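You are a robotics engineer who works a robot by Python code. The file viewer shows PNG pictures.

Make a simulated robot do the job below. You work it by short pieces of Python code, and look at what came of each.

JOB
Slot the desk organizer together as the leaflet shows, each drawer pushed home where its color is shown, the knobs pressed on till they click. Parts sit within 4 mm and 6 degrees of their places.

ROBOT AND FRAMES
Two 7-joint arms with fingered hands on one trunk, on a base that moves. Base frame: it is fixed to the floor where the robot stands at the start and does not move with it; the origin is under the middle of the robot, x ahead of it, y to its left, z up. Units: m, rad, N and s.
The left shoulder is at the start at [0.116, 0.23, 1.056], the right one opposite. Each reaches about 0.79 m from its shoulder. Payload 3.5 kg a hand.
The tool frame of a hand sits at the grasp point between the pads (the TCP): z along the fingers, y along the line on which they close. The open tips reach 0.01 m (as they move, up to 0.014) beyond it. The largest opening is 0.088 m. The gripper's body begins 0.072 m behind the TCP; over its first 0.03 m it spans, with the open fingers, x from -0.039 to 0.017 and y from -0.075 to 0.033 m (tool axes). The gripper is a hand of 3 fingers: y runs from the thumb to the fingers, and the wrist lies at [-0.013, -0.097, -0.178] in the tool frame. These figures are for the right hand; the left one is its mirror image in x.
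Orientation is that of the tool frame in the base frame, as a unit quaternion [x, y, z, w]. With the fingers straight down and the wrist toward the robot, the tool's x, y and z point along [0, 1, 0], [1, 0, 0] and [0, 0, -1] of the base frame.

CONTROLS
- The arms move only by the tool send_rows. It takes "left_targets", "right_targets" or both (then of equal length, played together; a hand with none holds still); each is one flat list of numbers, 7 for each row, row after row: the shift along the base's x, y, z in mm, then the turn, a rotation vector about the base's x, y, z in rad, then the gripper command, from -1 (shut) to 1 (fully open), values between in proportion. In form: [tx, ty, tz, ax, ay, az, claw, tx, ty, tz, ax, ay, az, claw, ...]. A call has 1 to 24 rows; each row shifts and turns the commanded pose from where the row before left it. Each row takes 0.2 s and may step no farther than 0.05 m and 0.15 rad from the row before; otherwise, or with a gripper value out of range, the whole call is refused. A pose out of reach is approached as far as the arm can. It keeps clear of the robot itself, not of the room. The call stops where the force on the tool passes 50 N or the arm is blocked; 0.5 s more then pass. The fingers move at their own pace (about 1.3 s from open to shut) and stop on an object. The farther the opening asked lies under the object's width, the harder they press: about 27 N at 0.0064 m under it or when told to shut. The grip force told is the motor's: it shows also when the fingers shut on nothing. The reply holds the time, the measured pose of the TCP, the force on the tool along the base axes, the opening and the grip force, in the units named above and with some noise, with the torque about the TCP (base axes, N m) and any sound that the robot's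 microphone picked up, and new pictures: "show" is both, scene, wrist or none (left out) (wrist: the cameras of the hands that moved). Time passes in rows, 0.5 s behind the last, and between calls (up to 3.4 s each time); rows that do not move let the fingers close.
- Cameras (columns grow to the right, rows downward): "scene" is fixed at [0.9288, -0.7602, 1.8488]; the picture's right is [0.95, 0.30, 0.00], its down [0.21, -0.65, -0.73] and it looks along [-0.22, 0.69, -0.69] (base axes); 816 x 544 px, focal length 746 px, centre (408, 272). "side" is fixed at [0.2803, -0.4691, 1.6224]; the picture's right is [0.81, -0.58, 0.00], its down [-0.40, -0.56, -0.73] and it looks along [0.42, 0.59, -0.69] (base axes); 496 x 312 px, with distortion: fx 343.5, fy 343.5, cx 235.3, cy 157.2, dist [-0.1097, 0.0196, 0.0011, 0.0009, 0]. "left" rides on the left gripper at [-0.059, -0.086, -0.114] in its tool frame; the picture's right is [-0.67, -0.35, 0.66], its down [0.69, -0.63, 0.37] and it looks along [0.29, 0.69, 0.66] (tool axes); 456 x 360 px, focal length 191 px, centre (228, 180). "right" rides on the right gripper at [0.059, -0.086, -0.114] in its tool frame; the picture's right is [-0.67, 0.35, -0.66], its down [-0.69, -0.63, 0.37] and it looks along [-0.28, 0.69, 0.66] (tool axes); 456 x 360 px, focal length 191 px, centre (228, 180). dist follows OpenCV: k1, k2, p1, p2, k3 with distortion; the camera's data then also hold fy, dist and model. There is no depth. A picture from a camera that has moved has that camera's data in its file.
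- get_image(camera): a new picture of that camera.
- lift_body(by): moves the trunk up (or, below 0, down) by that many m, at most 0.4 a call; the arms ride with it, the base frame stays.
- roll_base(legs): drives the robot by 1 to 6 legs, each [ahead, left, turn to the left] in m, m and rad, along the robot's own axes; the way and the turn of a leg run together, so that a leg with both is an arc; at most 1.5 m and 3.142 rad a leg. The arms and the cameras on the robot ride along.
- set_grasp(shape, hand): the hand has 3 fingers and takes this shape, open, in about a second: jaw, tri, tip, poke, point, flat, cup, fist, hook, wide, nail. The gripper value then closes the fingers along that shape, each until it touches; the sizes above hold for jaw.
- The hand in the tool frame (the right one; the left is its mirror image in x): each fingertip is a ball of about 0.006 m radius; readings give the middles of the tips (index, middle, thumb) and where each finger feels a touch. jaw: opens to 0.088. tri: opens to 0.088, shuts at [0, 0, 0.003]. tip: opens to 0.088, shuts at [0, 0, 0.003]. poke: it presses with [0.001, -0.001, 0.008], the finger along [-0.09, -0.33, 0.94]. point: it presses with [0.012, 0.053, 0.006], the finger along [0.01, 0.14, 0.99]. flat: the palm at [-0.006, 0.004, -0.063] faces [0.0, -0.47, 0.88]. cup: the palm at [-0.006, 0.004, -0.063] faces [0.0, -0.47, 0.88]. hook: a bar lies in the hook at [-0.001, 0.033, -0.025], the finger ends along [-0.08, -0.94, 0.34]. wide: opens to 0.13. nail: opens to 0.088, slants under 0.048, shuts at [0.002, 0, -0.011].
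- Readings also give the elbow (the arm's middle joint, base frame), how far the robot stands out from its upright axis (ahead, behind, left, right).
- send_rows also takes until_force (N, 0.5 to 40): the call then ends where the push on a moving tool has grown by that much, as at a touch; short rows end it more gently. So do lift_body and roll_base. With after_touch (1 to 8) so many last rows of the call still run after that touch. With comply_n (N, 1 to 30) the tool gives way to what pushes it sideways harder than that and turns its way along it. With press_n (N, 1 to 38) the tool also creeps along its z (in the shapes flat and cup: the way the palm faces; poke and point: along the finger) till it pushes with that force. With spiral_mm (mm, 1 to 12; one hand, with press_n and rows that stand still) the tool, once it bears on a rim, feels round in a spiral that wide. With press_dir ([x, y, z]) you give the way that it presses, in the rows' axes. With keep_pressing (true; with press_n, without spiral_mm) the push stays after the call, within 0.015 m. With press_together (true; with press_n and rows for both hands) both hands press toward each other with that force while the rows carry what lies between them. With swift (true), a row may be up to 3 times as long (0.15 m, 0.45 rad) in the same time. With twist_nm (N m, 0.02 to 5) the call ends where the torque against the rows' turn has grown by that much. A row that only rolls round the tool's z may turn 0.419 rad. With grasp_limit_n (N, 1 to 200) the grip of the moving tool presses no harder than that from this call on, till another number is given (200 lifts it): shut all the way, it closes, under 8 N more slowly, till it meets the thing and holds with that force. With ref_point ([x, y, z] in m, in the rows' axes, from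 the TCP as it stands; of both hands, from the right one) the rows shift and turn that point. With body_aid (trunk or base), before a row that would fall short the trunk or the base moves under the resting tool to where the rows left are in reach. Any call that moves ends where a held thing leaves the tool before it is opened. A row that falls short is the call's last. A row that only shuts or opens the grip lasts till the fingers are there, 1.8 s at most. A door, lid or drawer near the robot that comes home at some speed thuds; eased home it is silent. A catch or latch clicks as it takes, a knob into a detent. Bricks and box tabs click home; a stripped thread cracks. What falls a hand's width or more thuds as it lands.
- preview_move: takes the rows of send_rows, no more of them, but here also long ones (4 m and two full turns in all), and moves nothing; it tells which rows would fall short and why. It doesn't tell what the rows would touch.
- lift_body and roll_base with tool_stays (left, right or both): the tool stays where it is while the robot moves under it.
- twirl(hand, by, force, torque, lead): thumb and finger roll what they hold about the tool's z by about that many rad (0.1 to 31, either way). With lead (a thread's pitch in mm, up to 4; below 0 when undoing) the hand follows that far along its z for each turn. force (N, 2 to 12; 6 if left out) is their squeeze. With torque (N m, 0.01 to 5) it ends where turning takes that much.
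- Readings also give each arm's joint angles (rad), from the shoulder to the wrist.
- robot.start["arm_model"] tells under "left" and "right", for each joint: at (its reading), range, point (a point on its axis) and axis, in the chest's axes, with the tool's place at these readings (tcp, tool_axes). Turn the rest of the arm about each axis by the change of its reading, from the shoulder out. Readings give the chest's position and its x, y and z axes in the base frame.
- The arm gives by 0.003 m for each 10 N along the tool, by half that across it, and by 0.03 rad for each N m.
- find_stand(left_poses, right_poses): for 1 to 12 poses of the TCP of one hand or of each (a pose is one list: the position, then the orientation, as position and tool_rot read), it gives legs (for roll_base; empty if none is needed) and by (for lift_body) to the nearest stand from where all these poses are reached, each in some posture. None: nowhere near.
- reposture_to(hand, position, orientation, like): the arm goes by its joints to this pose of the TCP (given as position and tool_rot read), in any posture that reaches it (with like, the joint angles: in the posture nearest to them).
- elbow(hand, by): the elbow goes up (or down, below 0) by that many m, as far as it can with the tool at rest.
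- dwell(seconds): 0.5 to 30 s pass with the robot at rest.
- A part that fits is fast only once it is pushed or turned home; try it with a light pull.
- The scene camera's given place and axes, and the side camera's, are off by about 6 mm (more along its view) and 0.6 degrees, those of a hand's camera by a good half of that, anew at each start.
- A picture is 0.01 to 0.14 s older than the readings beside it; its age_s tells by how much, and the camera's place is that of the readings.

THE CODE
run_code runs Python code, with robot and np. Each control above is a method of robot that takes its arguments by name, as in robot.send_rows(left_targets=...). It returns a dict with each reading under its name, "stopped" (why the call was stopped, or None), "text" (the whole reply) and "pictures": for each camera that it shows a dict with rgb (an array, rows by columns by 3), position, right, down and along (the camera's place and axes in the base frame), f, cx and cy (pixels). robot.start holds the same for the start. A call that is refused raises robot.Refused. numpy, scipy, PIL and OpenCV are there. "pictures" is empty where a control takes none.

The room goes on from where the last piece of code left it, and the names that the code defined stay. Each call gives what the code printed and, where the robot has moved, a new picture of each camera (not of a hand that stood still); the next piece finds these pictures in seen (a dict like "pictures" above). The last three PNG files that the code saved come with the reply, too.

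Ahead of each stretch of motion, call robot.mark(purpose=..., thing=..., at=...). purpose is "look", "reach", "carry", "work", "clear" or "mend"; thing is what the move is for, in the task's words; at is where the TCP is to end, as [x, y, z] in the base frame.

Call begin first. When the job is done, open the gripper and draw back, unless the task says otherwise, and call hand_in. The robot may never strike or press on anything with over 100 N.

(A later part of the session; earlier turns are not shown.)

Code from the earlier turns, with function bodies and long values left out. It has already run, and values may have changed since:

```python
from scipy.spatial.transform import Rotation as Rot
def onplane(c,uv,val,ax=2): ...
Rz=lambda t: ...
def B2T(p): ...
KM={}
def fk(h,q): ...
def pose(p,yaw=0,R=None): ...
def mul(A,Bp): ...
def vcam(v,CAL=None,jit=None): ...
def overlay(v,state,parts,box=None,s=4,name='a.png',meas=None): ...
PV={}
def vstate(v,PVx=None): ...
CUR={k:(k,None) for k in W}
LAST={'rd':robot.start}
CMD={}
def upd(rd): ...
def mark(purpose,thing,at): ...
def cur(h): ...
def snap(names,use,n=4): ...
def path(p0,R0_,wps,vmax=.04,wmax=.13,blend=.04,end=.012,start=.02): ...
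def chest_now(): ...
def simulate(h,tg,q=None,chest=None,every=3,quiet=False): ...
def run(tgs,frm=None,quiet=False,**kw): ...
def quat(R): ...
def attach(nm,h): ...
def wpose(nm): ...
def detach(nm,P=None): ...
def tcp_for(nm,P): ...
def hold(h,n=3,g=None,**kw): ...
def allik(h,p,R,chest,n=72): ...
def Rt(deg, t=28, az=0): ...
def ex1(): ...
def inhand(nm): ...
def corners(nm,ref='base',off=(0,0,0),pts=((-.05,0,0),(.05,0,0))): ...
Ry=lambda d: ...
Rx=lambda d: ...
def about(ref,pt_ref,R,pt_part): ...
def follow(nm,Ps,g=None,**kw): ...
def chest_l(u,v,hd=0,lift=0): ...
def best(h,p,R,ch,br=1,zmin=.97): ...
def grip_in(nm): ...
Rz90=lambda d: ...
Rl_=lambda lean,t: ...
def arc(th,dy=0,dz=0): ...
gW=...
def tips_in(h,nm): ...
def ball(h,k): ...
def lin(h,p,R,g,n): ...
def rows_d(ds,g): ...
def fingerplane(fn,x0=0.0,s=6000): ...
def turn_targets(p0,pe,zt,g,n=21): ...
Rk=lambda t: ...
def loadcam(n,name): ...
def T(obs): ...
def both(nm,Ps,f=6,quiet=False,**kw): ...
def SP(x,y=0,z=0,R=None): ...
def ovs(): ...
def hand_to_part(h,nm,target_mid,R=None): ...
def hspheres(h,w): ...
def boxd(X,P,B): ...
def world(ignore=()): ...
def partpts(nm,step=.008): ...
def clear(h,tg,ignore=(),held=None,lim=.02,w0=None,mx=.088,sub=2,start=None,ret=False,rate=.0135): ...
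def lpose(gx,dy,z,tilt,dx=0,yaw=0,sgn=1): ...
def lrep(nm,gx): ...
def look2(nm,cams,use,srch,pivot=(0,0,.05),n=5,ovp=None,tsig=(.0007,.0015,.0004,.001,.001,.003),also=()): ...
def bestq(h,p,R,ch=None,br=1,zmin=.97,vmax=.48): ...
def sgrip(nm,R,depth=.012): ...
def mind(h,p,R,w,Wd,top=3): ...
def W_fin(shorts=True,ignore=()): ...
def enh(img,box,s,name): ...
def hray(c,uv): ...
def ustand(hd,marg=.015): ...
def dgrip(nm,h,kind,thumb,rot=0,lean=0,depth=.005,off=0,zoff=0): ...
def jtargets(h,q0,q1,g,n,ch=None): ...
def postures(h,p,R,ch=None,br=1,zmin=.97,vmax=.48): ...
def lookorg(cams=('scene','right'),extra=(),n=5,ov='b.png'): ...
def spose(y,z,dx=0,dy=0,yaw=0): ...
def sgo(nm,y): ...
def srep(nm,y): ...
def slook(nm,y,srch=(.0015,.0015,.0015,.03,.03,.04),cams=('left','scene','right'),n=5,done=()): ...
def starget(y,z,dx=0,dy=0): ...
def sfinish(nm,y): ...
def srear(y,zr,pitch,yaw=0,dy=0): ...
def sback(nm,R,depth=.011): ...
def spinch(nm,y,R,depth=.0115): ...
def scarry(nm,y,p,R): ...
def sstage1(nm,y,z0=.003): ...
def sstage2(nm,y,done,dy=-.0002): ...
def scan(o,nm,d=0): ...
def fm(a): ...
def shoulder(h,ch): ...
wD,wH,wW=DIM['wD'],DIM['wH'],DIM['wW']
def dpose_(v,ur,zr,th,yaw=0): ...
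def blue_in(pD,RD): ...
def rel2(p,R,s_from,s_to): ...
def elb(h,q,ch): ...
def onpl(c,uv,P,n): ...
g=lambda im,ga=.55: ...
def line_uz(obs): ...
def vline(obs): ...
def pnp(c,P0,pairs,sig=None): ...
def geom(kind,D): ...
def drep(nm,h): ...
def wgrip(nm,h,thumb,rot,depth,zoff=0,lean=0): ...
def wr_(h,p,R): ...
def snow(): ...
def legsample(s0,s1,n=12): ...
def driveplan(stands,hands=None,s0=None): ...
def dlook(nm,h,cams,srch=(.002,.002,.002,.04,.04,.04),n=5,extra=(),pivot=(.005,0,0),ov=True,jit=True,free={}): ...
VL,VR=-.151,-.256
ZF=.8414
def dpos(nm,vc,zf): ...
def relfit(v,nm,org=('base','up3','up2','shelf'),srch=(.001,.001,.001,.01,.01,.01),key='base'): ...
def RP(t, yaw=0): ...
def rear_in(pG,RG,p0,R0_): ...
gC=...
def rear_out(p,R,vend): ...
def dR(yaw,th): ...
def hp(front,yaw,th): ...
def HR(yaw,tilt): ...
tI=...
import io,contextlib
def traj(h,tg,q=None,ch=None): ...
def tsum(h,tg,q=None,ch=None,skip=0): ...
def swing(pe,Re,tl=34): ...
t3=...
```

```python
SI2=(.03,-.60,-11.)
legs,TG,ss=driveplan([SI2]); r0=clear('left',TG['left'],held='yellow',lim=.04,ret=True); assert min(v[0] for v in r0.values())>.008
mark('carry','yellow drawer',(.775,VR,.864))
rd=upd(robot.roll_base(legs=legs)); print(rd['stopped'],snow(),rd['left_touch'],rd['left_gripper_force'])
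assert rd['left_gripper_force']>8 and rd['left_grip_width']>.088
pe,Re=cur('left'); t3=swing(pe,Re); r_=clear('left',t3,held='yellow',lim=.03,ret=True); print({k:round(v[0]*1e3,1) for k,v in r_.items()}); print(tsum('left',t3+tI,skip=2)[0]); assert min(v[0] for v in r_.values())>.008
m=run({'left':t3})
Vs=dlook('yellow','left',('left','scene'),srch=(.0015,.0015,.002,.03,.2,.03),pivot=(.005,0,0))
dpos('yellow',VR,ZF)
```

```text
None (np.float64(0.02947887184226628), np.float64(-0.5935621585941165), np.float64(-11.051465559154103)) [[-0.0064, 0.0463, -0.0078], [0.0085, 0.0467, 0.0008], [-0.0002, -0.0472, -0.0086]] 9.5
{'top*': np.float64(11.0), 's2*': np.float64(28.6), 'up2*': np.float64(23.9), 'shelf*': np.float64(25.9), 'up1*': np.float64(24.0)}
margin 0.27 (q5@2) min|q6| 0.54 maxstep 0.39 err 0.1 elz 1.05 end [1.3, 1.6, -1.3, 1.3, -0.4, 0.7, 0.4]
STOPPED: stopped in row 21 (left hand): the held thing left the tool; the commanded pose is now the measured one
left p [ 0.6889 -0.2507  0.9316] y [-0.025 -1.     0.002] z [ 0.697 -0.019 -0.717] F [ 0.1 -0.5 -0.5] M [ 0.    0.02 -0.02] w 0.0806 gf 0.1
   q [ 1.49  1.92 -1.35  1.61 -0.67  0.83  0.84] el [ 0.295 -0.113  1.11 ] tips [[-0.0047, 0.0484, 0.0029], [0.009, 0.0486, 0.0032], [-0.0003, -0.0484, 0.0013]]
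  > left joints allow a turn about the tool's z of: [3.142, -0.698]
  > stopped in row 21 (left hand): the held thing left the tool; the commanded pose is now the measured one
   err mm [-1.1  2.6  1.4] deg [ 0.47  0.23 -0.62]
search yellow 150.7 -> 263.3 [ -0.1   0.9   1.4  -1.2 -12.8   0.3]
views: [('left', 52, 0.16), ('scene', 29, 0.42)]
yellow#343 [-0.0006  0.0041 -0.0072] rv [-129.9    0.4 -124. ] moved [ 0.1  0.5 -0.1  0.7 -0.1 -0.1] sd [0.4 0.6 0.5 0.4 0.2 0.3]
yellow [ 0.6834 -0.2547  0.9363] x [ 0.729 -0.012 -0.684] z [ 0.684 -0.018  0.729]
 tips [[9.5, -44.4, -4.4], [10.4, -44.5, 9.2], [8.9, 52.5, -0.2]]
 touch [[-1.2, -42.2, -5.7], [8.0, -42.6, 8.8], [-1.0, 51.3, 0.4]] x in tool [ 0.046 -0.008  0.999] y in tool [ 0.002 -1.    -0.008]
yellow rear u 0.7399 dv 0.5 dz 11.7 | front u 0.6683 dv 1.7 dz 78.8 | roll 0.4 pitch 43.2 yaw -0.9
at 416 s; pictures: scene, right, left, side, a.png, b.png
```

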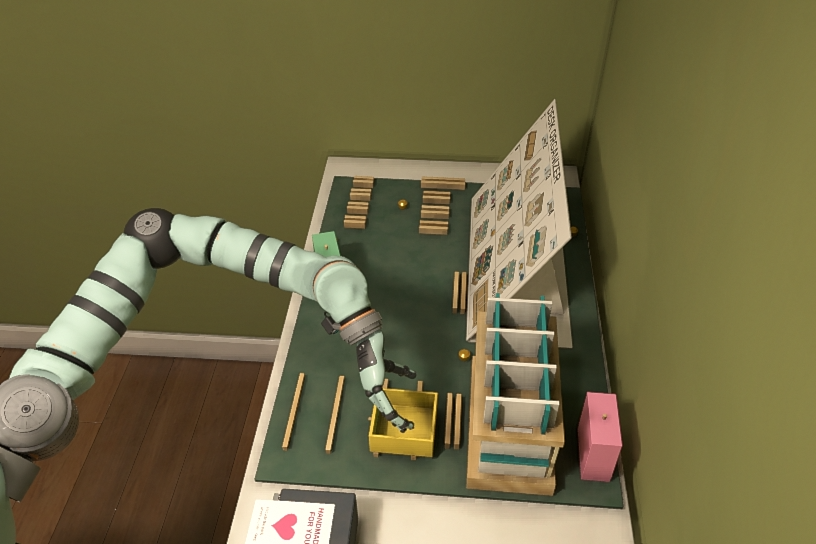

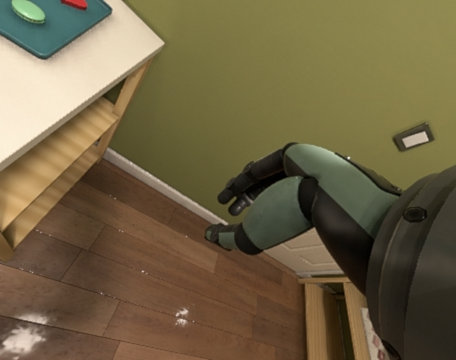

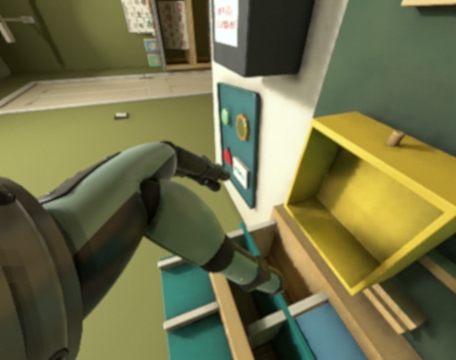

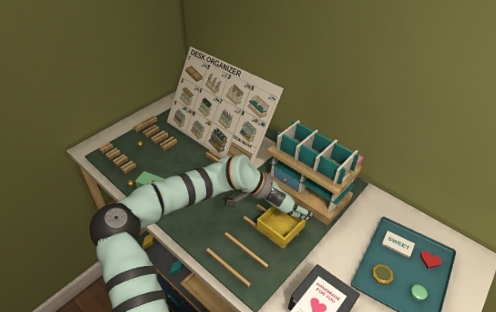

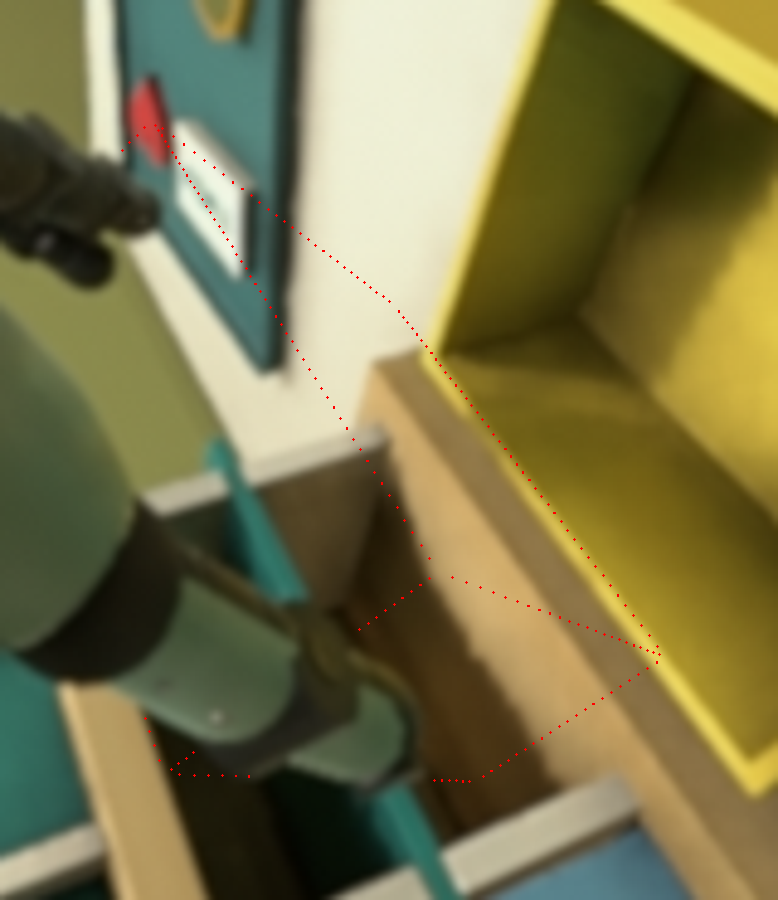

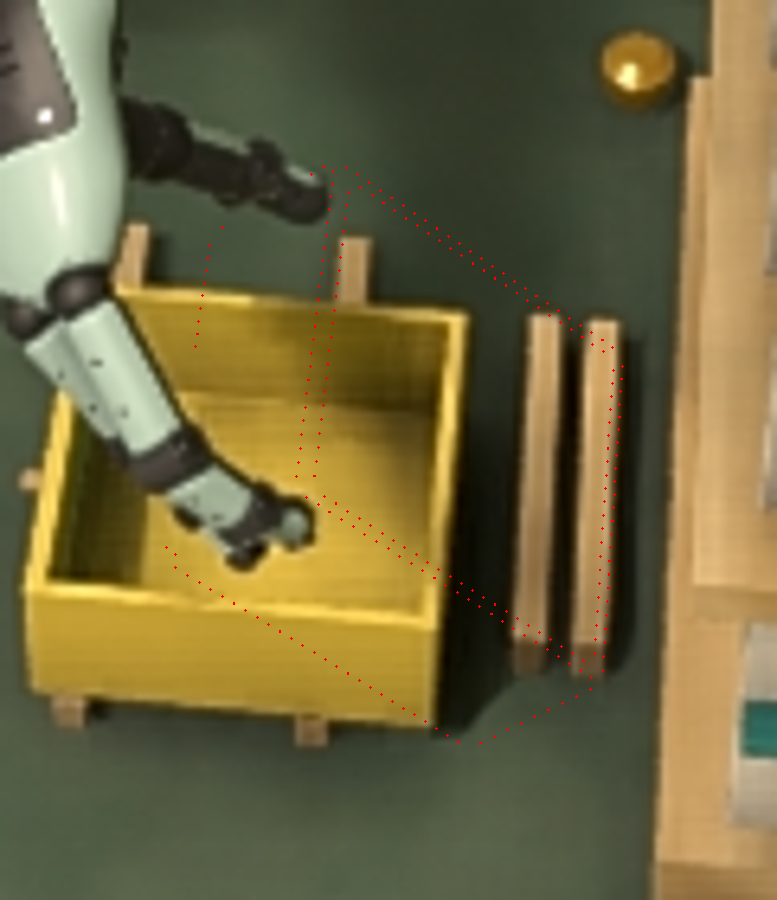

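```python
print([l for l in m['text'].split('\n') if 'sound' in l.lower() or 'thud' in l.lower()])
Vs=snap(['left','scene'],['yellow','base'],6); cS=vcam(Vs[1])
detach('yellow',pose((.63,-.222,.843)))
X=[B2T(onplane(cS,uv,.865)) for uv in ((369.5,434.5),(434.5,439),(438,394))]; print(np.round(X,4))
Vs=snap(['left','scene'],['yellow','base'],6)
Pn=pnp(vcam(Vs[0]),wpose('yellow'),[((0,-wW/2,wH/2),(313,119)),((0,-wW/2,-wH/2),(356,112)),((wD,-wW/2,wH/2),(283,204)),((wD,wW/2,wH/2),(352,294)),((-.008,0,0),(398,135))])
print(Pn[0].round(4),Rot.from_matrix(Pn[1]).as_euler('xyz',degrees=True).round(1))
PV[CUR['yellow'][0]]=(np.array([Pn[0][0],Pn[0][1],.843]),Rz(Rot.from_matrix(Pn[1]).as_euler('xyz')[2]))
Vs=dlook('yellow',None,('left','scene'),extra=('base',),srch=(.003,.003,.001,.005,.005,.03),pivot=(.05,0,0))
dpos('yellow',VR,.821)
```

```text
[]
[[ 0.6301 -0.2727  0.865 ]
 [ 0.7313 -0.2729  0.865 ]
 [ 0.732  -0.1864  0.865 ]]
res [-0.8  0.2 -0.2  0.5  0.5  0.2 -0.4 -0.3  0.8 -0.4]
[ 0.6324 -0.2291  0.8395] [-0.2 -0.5 -1.9]
search yellow 619.0 -> 1045.2 [-1.8  1.1 -1.6  0.2 -0.6  0.8]
views: [('left', 338, 0.16), ('scene', 120, 0.34)]
yellow#345 [ 0.6304 -0.2287  0.8426] rv [ 0.3 -0.9 -1.2] moved [-0.1  0.   1.7  0.1 -0.2 -0.1] sd [0.2 0.3 0.4 0.2 0.2 0.1]
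yellow rear u 0.7289 dv 25.3 dz 1.0 | front u 0.6308 dv 27.5 dz -0.5 | roll 0.3 pitch -0.9 yaw -1.2
at 416 s; pictures: a.png, b.png
```

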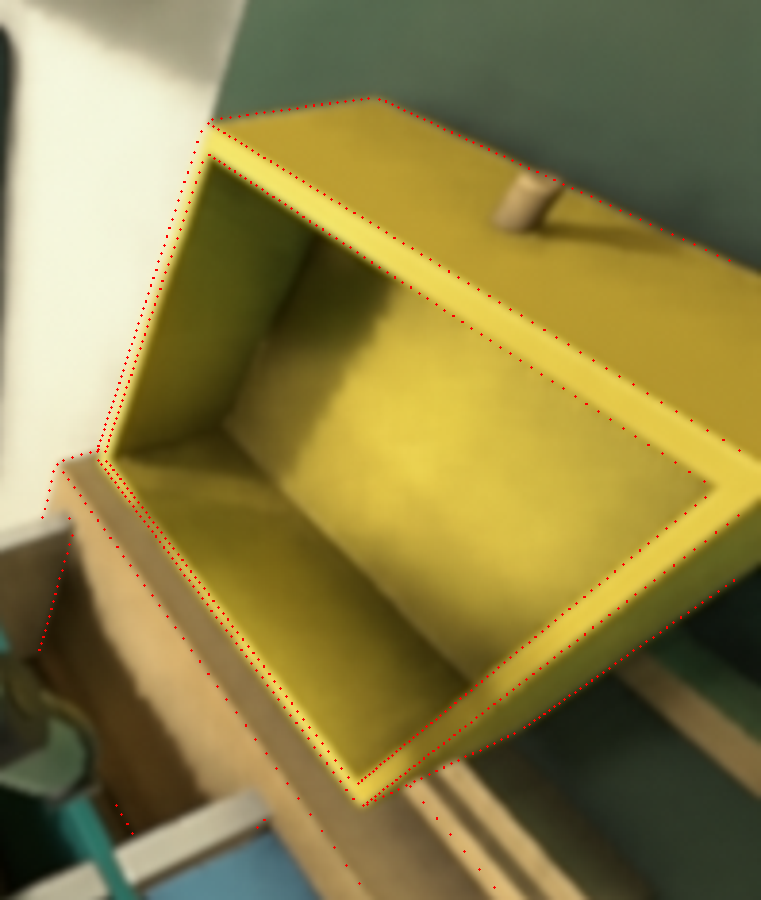

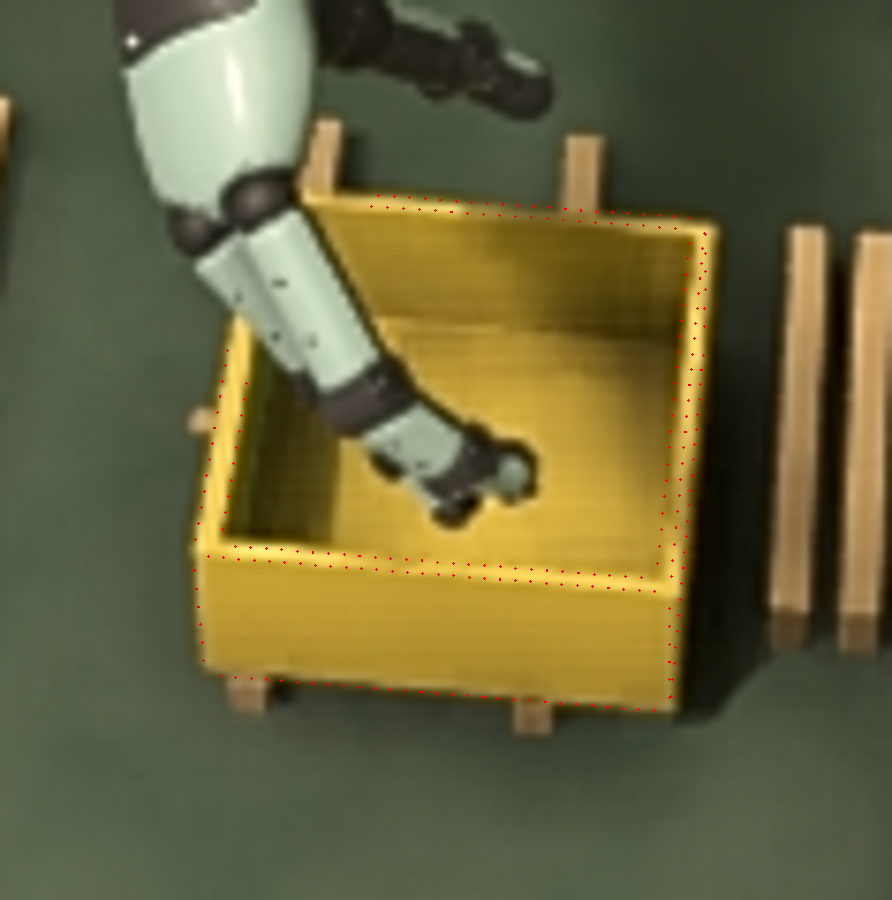

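```python
PV[CUR['yellow'][0]]=(np.array([.6305,-.2287,.843]),Rz(np.radians(-1.2)))
def fgrip(x,depth,tilt):   # wide grip from above on a level drawer, left hand, wrist to the left
    R=HR(-90,tilt); return (np.array([x,0,wH/2-depth])-R@np.array([.001,0,0]),R)
Wd=world(('yellow',))
for tilt in (15,20,25):
    G=fgrip(.043,.013,tilt)
    for ur in (.836,.840):
        print(tilt,ur,fm(mind('left',*mul(dpose_(VR,ur,ZF+.001,0),G),.0946,Wd,3)))
GF=fgrip(.043,.013,20); pG,RG=mul(wpose('yellow'),GF); p,R=cur('left'); g108=gW(.108)
tg=path(p,R,[(pG+[0,0,.045],Ry(-6)@RG,g108),(pG+[0,0,.024],RG,g108)],vmax=.016,wmax=.1,blend=.008,start=.012,end=.012)+[(pG+[0,0,z],RG,g108) for z in (.013,.004,0)]
print(len(tg)); clear('left',tg,mx=.13,lim=.02)
tI=[(*mul(dpose_(v,ur,z,0),GF),gC) for v,ur,z in ((-.235,.732,.84),(VR,.775,.846),(VR,.80,ZF+.001),(VR,.84,ZF+.001))]
print(tsum('left',tg+tI)[0])
```

```text
15 0.836 [(1.5, 'top', 'palm'), (7.2, 'up1', 'mid'), (9.8, 'shelf', 'mid')]
15 0.84 [(-2.5, 'top', 'palm'), (3.2, 'up1', 'mid'), (5.9, 'shelf', 'mid')]
20 0.836 [(7.2, 'up1', 'mid'), (7.4, 'top', 'mid'), (10.7, 'shelf', 'mid')]
20 0.84 [(3.2, 'up1', 'mid'), (3.5, 'top', 'mid'), (6.8, 'shelf', 'mid')]
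25 0.836 [(7.2, 'up1', 'mid'), (11.3, 'shelf', 'mid'), (12.9, 'top', 'mid')]
25 0.84 [(3.2, 'up1', 'mid'), (7.6, 'shelf', 'mid'), (9.3, 'top', 'mid')]
8
left clear: yellow 3.4(thumb@7)
margin 0.37 (q4@11) min|q6| 0.93 maxstep 0.53 err 0.2 elz 1.04 end [1.7, 1.2, -1.4, 0.4, -1.1, 1.7, 0.7]
at 416 s; pictures: none, as the robot has not moved
```

```python
GF=fgrip(.043,.013,25); pG,RG=mul(wpose('yellow'),GF); p,R=cur('left')
tg=path(p,R,[(pG+[0,0,.045],Ry(-6)@RG,g108),(pG+[0,0,.024],RG,g108)],vmax=.016,wmax=.1,blend=.008,start=.012,end=.012)+[(pG+[0,0,z],RG,g108) for z in (.013,.004,0)]
r_=clear('left',tg,mx=.13,lim=.02,ret=True); print(r_); assert min(v[0] for v in r_.values())>.002
mark('mend','yellow drawer',pG)
m=run({'left':tg},quiet=True); print(tips_in('left','yellow').tolist())
m=hold('left',2,g=gC,grasp_limit_n=9)
ok=m['left_gripper_force']>7 and m['left_grip_width']>.088
if ok:
    attach('yellow','left'); p,R=CMD['left']
    mark('carry','yellow drawer',(.78,VR,.872))
    m=run({'left':[(p+[0,0,z],R,gC) for z in (.004,.012,.02)]})
    Vs=dlook('yellow','left',('left','scene'),extra=('base',),srch=(.002,.002,.002,.02,.06,.02),pivot=(.043,0,.02))
    dpos('yellow',VR,ZF)
```

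```text
{'yellow': (np.float64(0.0031943320390352865), 'thumb', 7)}
[[37.1, -60.4, 9.3], [49.8, -61.0, 14.2], [40.5, 60.3, 11.7]]
left p [ 0.6713 -0.2286  0.8542] y [-0.019 -1.     0.001] z [ 0.425 -0.009 -0.905] F [-1.   0.4  4.3] M [0.13 0.04 0.04] w 0.0913 gf 5.1
   q [ 1.42  1.78 -1.38  1.41 -0.83  1.12  0.89] el [ 0.328 -0.122  1.085] tips [[-0.0043, 0.0541, -0.0002], [0.0093, 0.0519, 0.003], [0.0026, -0.058, -0.0016]]
  > left_mean force: [-0.46, -0.21, 2.26]
  > left_touch: [[-0.0074, 0.0456, -0.0146], [0.009, 0.0457, 0.003], [-0.0008, -0.0486, -0.0111]]
  > right_mean force: [-0.13, 0.19, 0.02]
  > left joints allow a turn about the tool's z of: [3.665, -0.873]
   err mm [-1.8  2.1  3. ] deg [ 0.2  -0.02  0.16]
at 419 s; pictures: scene, left, side
```

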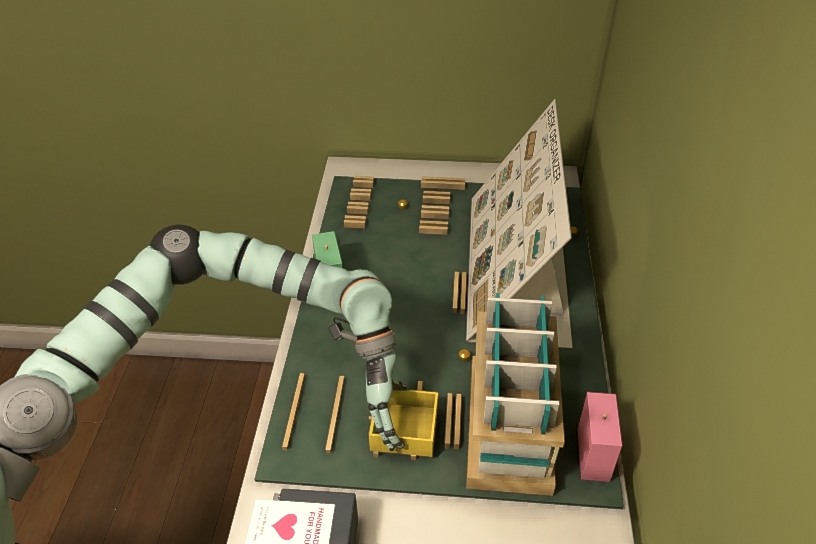

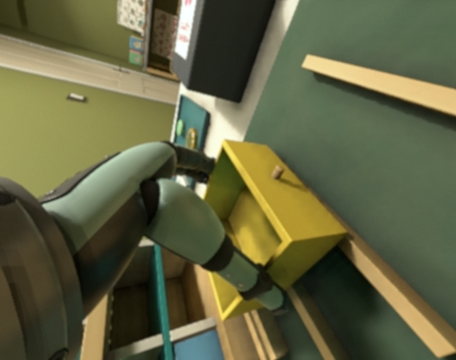

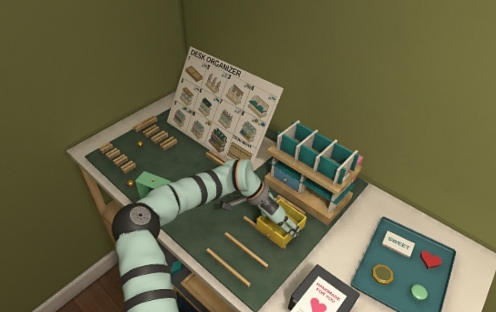

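```python
attach('yellow','left'); p,R=CMD['left']; p=cur('left')[0]*.5+p*.5
mark('carry','yellow drawer',(.78,VR,.872))
m=run({'left':[(p+[0,0,z],R,gC) for z in (.003,.006,.011,.018)]})
Vs=dlook('yellow','left',('left','scene'),extra=('base',),srch=(.002,.002,.004,.03,.06,.02),pivot=(.043,0,.02))
dpos('yellow',VR,ZF)
```

```text
left p [ 0.6735 -0.2321  0.8673] y [-0.02  -1.     0.004] z [ 0.423 -0.012 -0.906] F [-0.5  0.6 -0.8] M [-0.01 -0.02 -0.02] w 0.0911 gf 8.6
   q [ 1.44  1.78 -1.37  1.41 -0.86  1.16  0.92] el [ 0.328 -0.123  1.088] tips [[-0.0057, 0.0529, 0.0005], [0.0093, 0.0519, 0.003], [0.0014, -0.0542, -0.0007]]
  > left_touch: [[-0.0053, 0.0472, -0.0072], [0.0094, 0.047, 0.0015], [-0.001, -0.0472, -0.0107]]
  > left joints allow a turn about the tool's z of: [3.665, -0.873]
   err mm [ 1.3 -2.5 -3.4] deg [-0.01  0.11  0.11]
search yellow 449.9 -> 683.0 [-0.6 -1.1  2.6  2.3  3.9  1.6]
views: [('left', 234, 0.23), ('scene', 127, 0.42)]
yellow#347 [-0.0426 -0.0019 -0.0022] rv [-174.4   -1.7  -32.5] moved [-0.5 -0.3 -0.8  0.   0.1 -0. ] sd [0.2 0.3 0.4 0.2 0.2 0.1]
yellow [ 0.634  -0.2295  0.8512] x [ 0.997 -0.031  0.068] z [-0.069 -0.043  0.997]
 tips [[36.0, -53.8, 13.4], [50.9, -52.5, 16.5], [41.0, 53.4, 11.9]]
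 touch [[33.5, -47.8, 20.5], [50.4, -47.5, 17.6], [35.3, 46.8, 20.7]] x in tool [0.933 0.011 0.361] y in tool [ 0.028 -0.999 -0.041]
yellow rear u 0.7334 dv 24.5 dz -5.5 | front u 0.6355 dv 27.5 dz -12.2 | roll 2.6 pitch -3.9 yaw -1.8
at 421 s; pictures: scene, left, side, a.png, b.png
```

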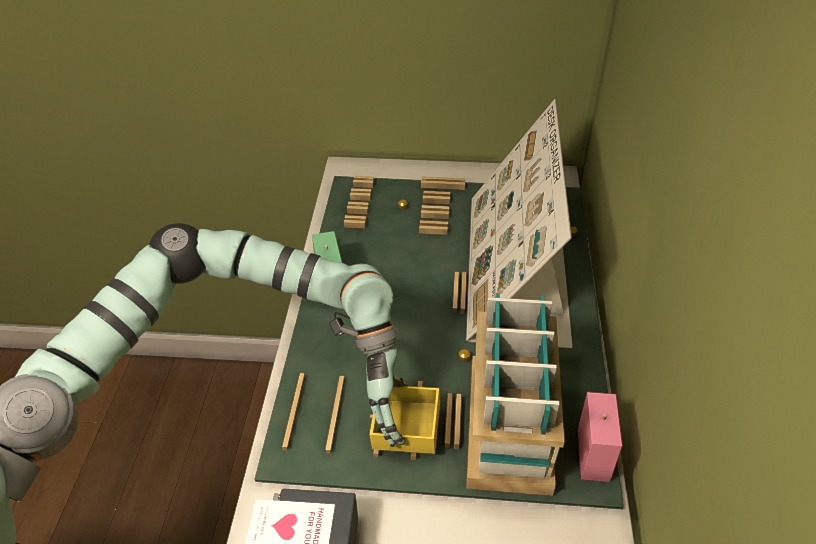

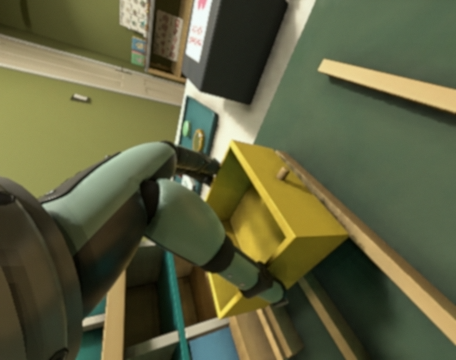

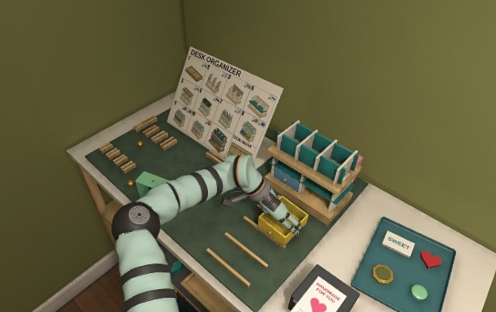

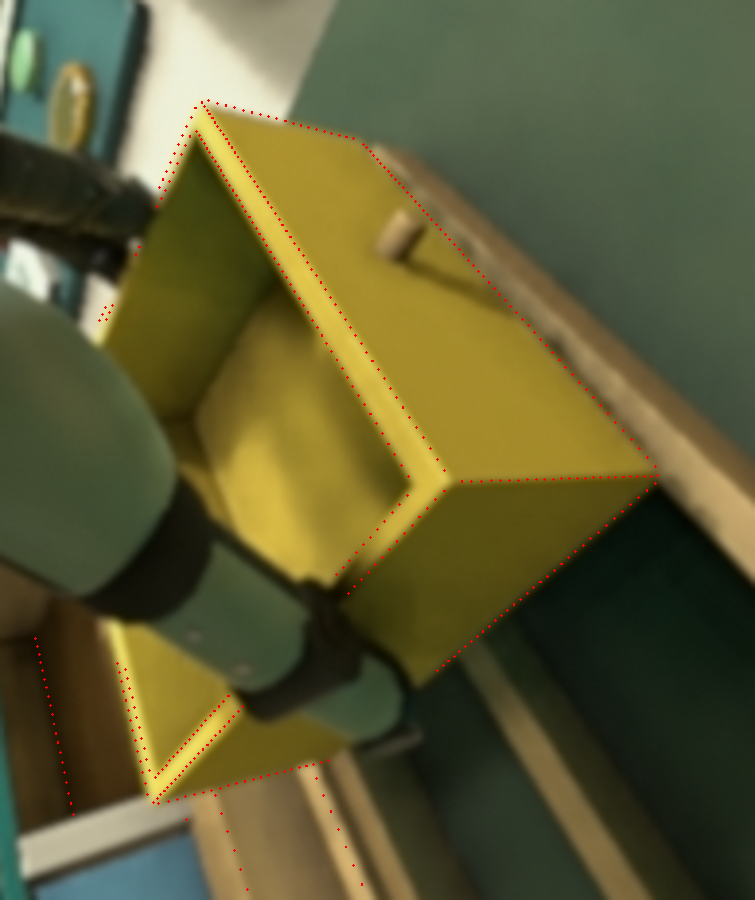

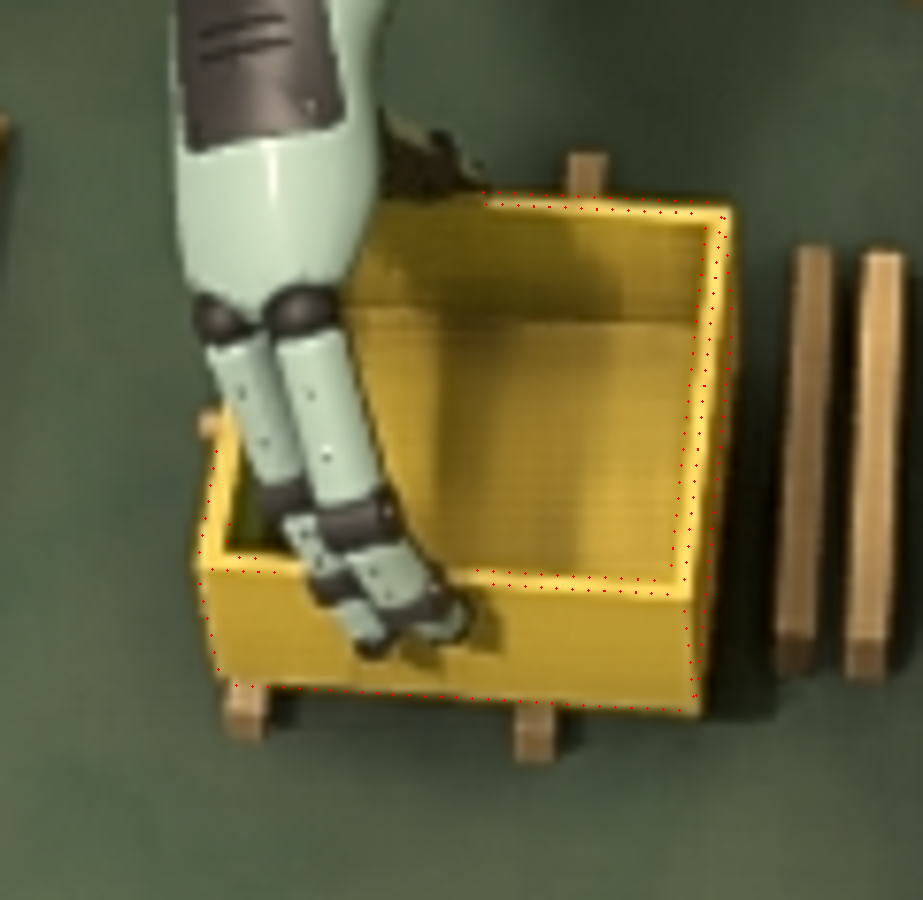

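```python
Ps=[dpose_(-.236,.738,ZF-.001,-2.5,-1.2),dpose_(-.247,.752,ZF+.005,-1,-.5),dpose_(VR,.769,ZF+.005,0),dpose_(VR,.784,ZF+.004,0),dpose_(VR,.793,ZF+.003,0),dpose_(VR,.797,ZF+.0027,0)]
tg=[(*tcp_for('yellow',P),gC) for P in Ps]; clear('left',tg,held='yellow',mx=.13); print(tsum('left',tg)[0])
m=run({'left':tg})
Vs=dlook('yellow','left',('left','scene'),extra=('base','shelf','up1','up2'),srch=(.001,.001,.001,.015,.02,.015),pivot=(.043,0,.02))
dpos('yellow',VR,ZF)
out,sv=relfit(Vs[0],'yellow',org=('base','up1','up2','shelf'))
overlay(Vs[0],vstate(Vs[0]),['yellow','up1','up2','base','shelf'],box=(150,130,370,360),s=4.3,name='c.png')
for k in sv: PV[CUR[k][0]]=sv[k]
for k,P in out.items():
    rb=P[0]+P[1]@[wD,0,-wH/2]; rt=P[0]+P[1]@[wD,0,wH/2]; print(k,rb.round(4),rt.round(4),Rot.from_matrix(P[1]).as_euler('xyz',degrees=True).round(1))
```

```text
left clear: base* 2.7(held@5), shelf* 5.8(held@5), up2* 6.1(held@5), up1* 6.2(held@5), rails* 10.6(held@0), blue* 14.0(held@5), holdB* 18.7(held@0)
margin 0.82 (q2@0) min|q6| 1.23 maxstep 0.10 err 0.1 elz 1.06 end [1.6, 1.5, -1.4, 1.0, -1.0, 1.4, 0.9]
STOPPED: stopped in row 6 (left hand): the held thing left the tool; the commanded pose is now the measured one
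left p [ 0.7406 -0.2557  0.8806] y [ 0.011 -0.999  0.053] z [ 0.361 -0.045 -0.931] F [-0.5 -0.7 -0.8] M [-0.   -0.01 -0.02] w 0.0804 gf 0.1
   q [ 1.56  1.5  -1.35  1.   -1.    1.4   0.93] el [ 0.396 -0.165  1.063] tips [[-0.005, 0.0445, 0.0039], [0.0099, 0.0483, 0.0036], [0.0003, -0.0474, 0.0023]]
  > left joints allow a turn about the tool's z of: [0.873, -0.873]
  > stopped in row 6 (left hand): the held thing left the tool; the commanded pose is now the measured one
   err mm [1.2 1.1 1. ] deg [-0.24 -0.04 -0.  ]
search yellow 238.2 -> 320.5 [ 1.  -3.   3.7 -0.3 -2.9  0.9]
views: [('left', 157, 0.42), ('scene', 163, 0.42)]
yellow#348 [-0.042  -0.005  -0.0016] rv [-173.6   -4.1  -36.7] moved [-0.3  0.6 -0.7 -0.1  0.1  0.5] sd [0.3 0.3 0.5 0.3 0.3 0.2]
yellow [ 0.7008 -0.2518  0.8667] x [ 0.999 -0.028 -0.046] z [0.046 0.001 0.999]
 tips [[37.8, -47.6, 12.4], [51.4, -50.6, 18.9], [38.7, 44.4, 11.2]]
 touch [[33.1, -50.0, 22.6], [50.1, -49.3, 20.5], [32.2, 44.6, 22.6]] x in tool [0.914 0.036 0.405] y in tool [ 0.054 -0.998 -0.033]
yellow rear u 0.7978 dv 1.4 dz -1.2 | front u 0.6998 dv 4.1 dz 3.3 | roll -0.1 pitch 2.6 yaw -1.6
base [ 0.801  -0.2565  0.8365] [ 0.8035 -0.2569  0.8806] [ 0.3  3.3 -1.8]
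up1 [ 0.8012 -0.2565  0.8368] [ 0.8037 -0.2568  0.8809] [ 0.3  3.3 -1.8]
up2 [ 0.801  -0.2569  0.8366] [ 0.8035 -0.2572  0.8807] [ 0.3  3.2 -1.8]
shelf [ 0.801  -0.2565  0.8365] [ 0.8035 -0.2568  0.8806] [ 0.3  3.2 -1.8]
at 423 s; pictures: scene, left, side, a.png, b.png, c.png
```

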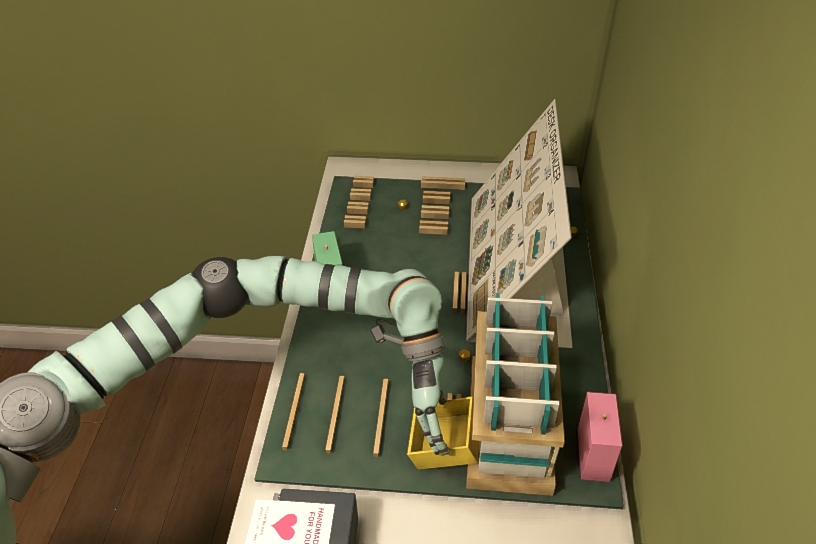

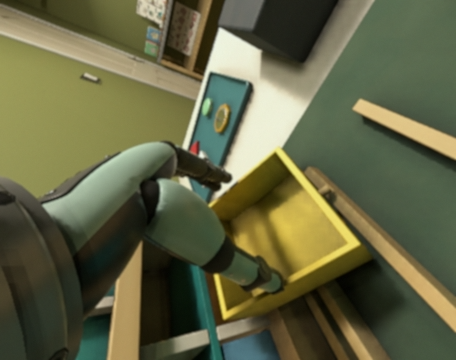

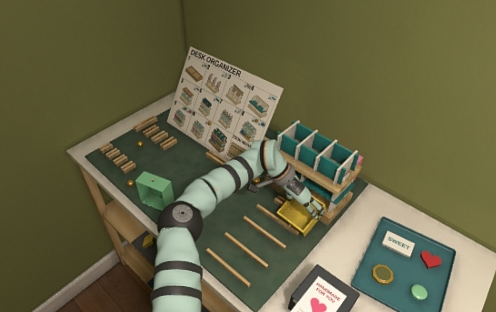

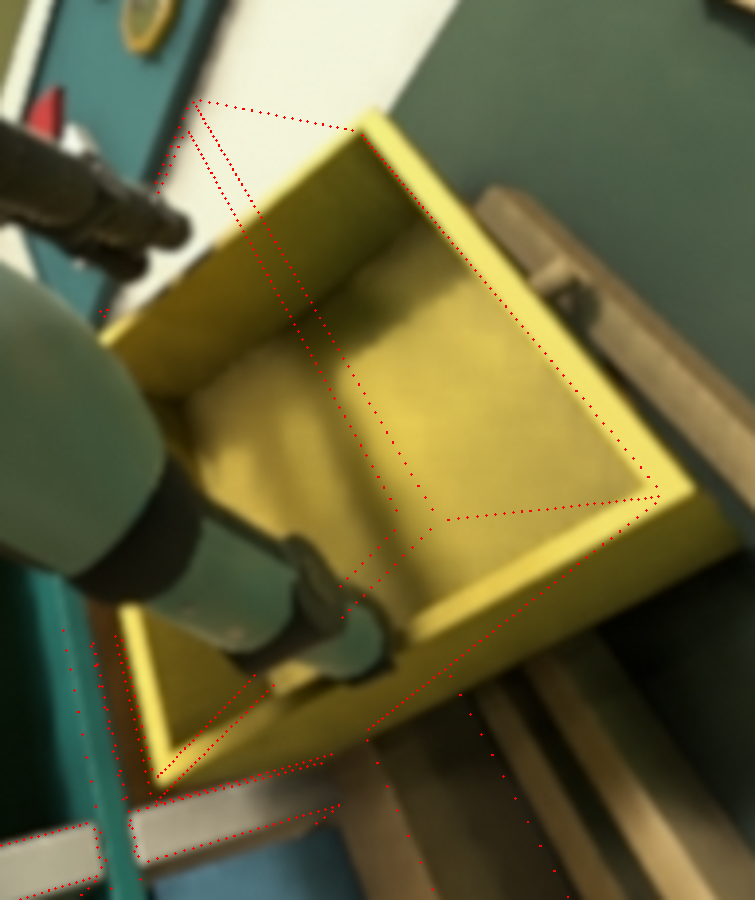

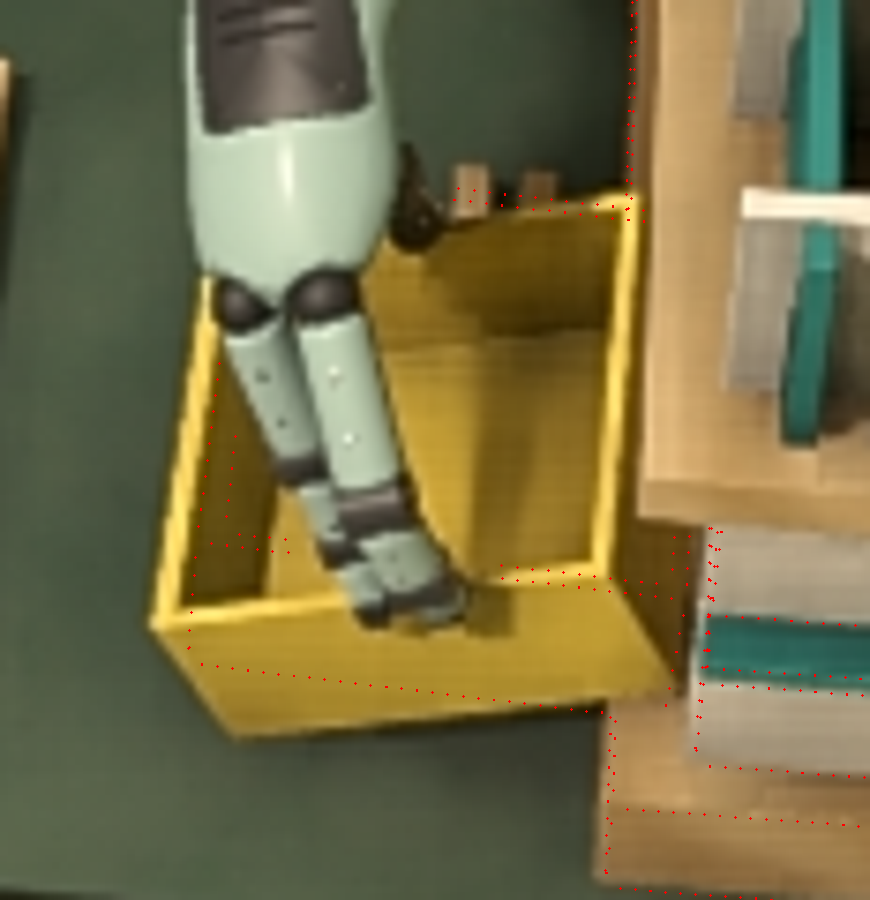

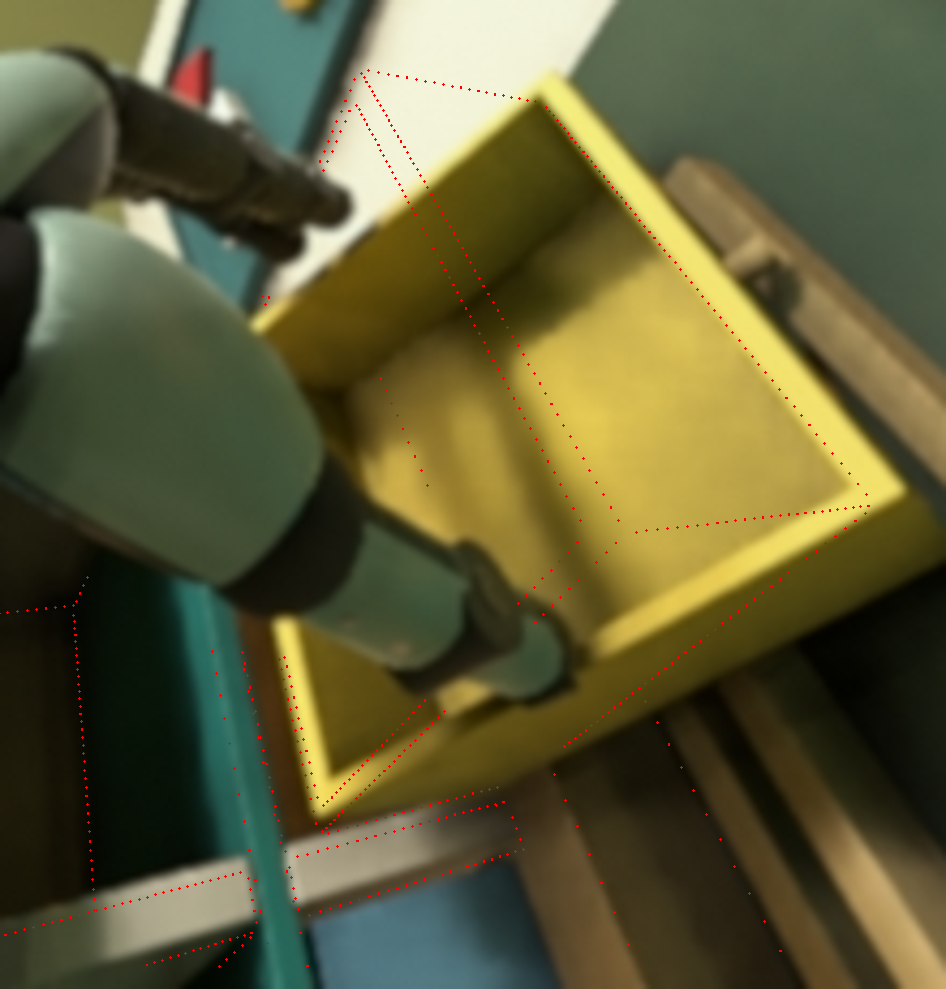

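```python
detach('yellow',dpose_(VR,.80,ZF+.004,-19))
Vs=snap(['left','scene','side'],['yellow','base','shelf','up1','up2','blue'],6)
Pn=pnp(vcam(Vs[0]),wpose('yellow'),[((0,-wW/2,wH/2),(277,147.5)),((0,wW/2,wH/2),(360,244)),((0,wW/2,-wH/2),(372,257)),((wD,wW/2,wH/2),(223.5,320.5))])
print(Pn[0].round(4),Rot.from_matrix(Pn[1]).as_euler('xyz',degrees=True).round(1)); PV[CUR['yellow'][0]]=Pn
Vs=dlook('yellow',None,('left','scene','side'),extra=('base','up1','up2','shelf'),srch=(.002,.002,.002,.02,.02,.02),pivot=(.05,0,0))
dpos('yellow',VR,ZF); P=wpose('yellow')
print(np.array([(P[0]+P[1]@[x,y*wW/2,z*wH/2]) for x in (0,wD) for y in (-1,1) for z in (-1,1)]).round(4))
```

```text
res [-0.2 -0.5 -0.1 -0.4 -0.2  0.8  0.4  0. ]
[ 0.7028 -0.2483  0.829 ] [  0.5 -24.8  -2. ]
search yellow 915.6 -> 1019.6 [-1.   0.2 -0.6  0.6  0.4 -0.5]
views: [('left', 256, 0.19), ('scene', 199, 0.32), ('side', 69, 0.39)]
yellow#350 [ 0.7019 -0.2483  0.8294] rv [  0.4 -25.1  -2.6] moved [ 0.1 -0.8  0.7 -0.2 -0.7 -0.1] sd [0.3 0.2 0.4 0.2 0.4 0.1]
yellow rear u 0.8001 dv 3.2 dz 9.5 | front u 0.7112 dv 7.7 dz -32.0 | roll 1.0 pitch -25.1 yaw -2.9
[[ 0.7092 -0.2956  0.8086]
 [ 0.6905 -0.2954  0.8486]
 [ 0.7133 -0.2011  0.8101]
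 [ 0.6946 -0.2009  0.8501]
 [ 0.798  -0.3     0.8502]
 [ 0.7793 -0.2999  0.8902]
 [ 0.8021 -0.2056  0.8517]
 [ 0.7834 -0.2054  0.8917]]
at 423 s; pictures: a.png, b.png, c.png
```

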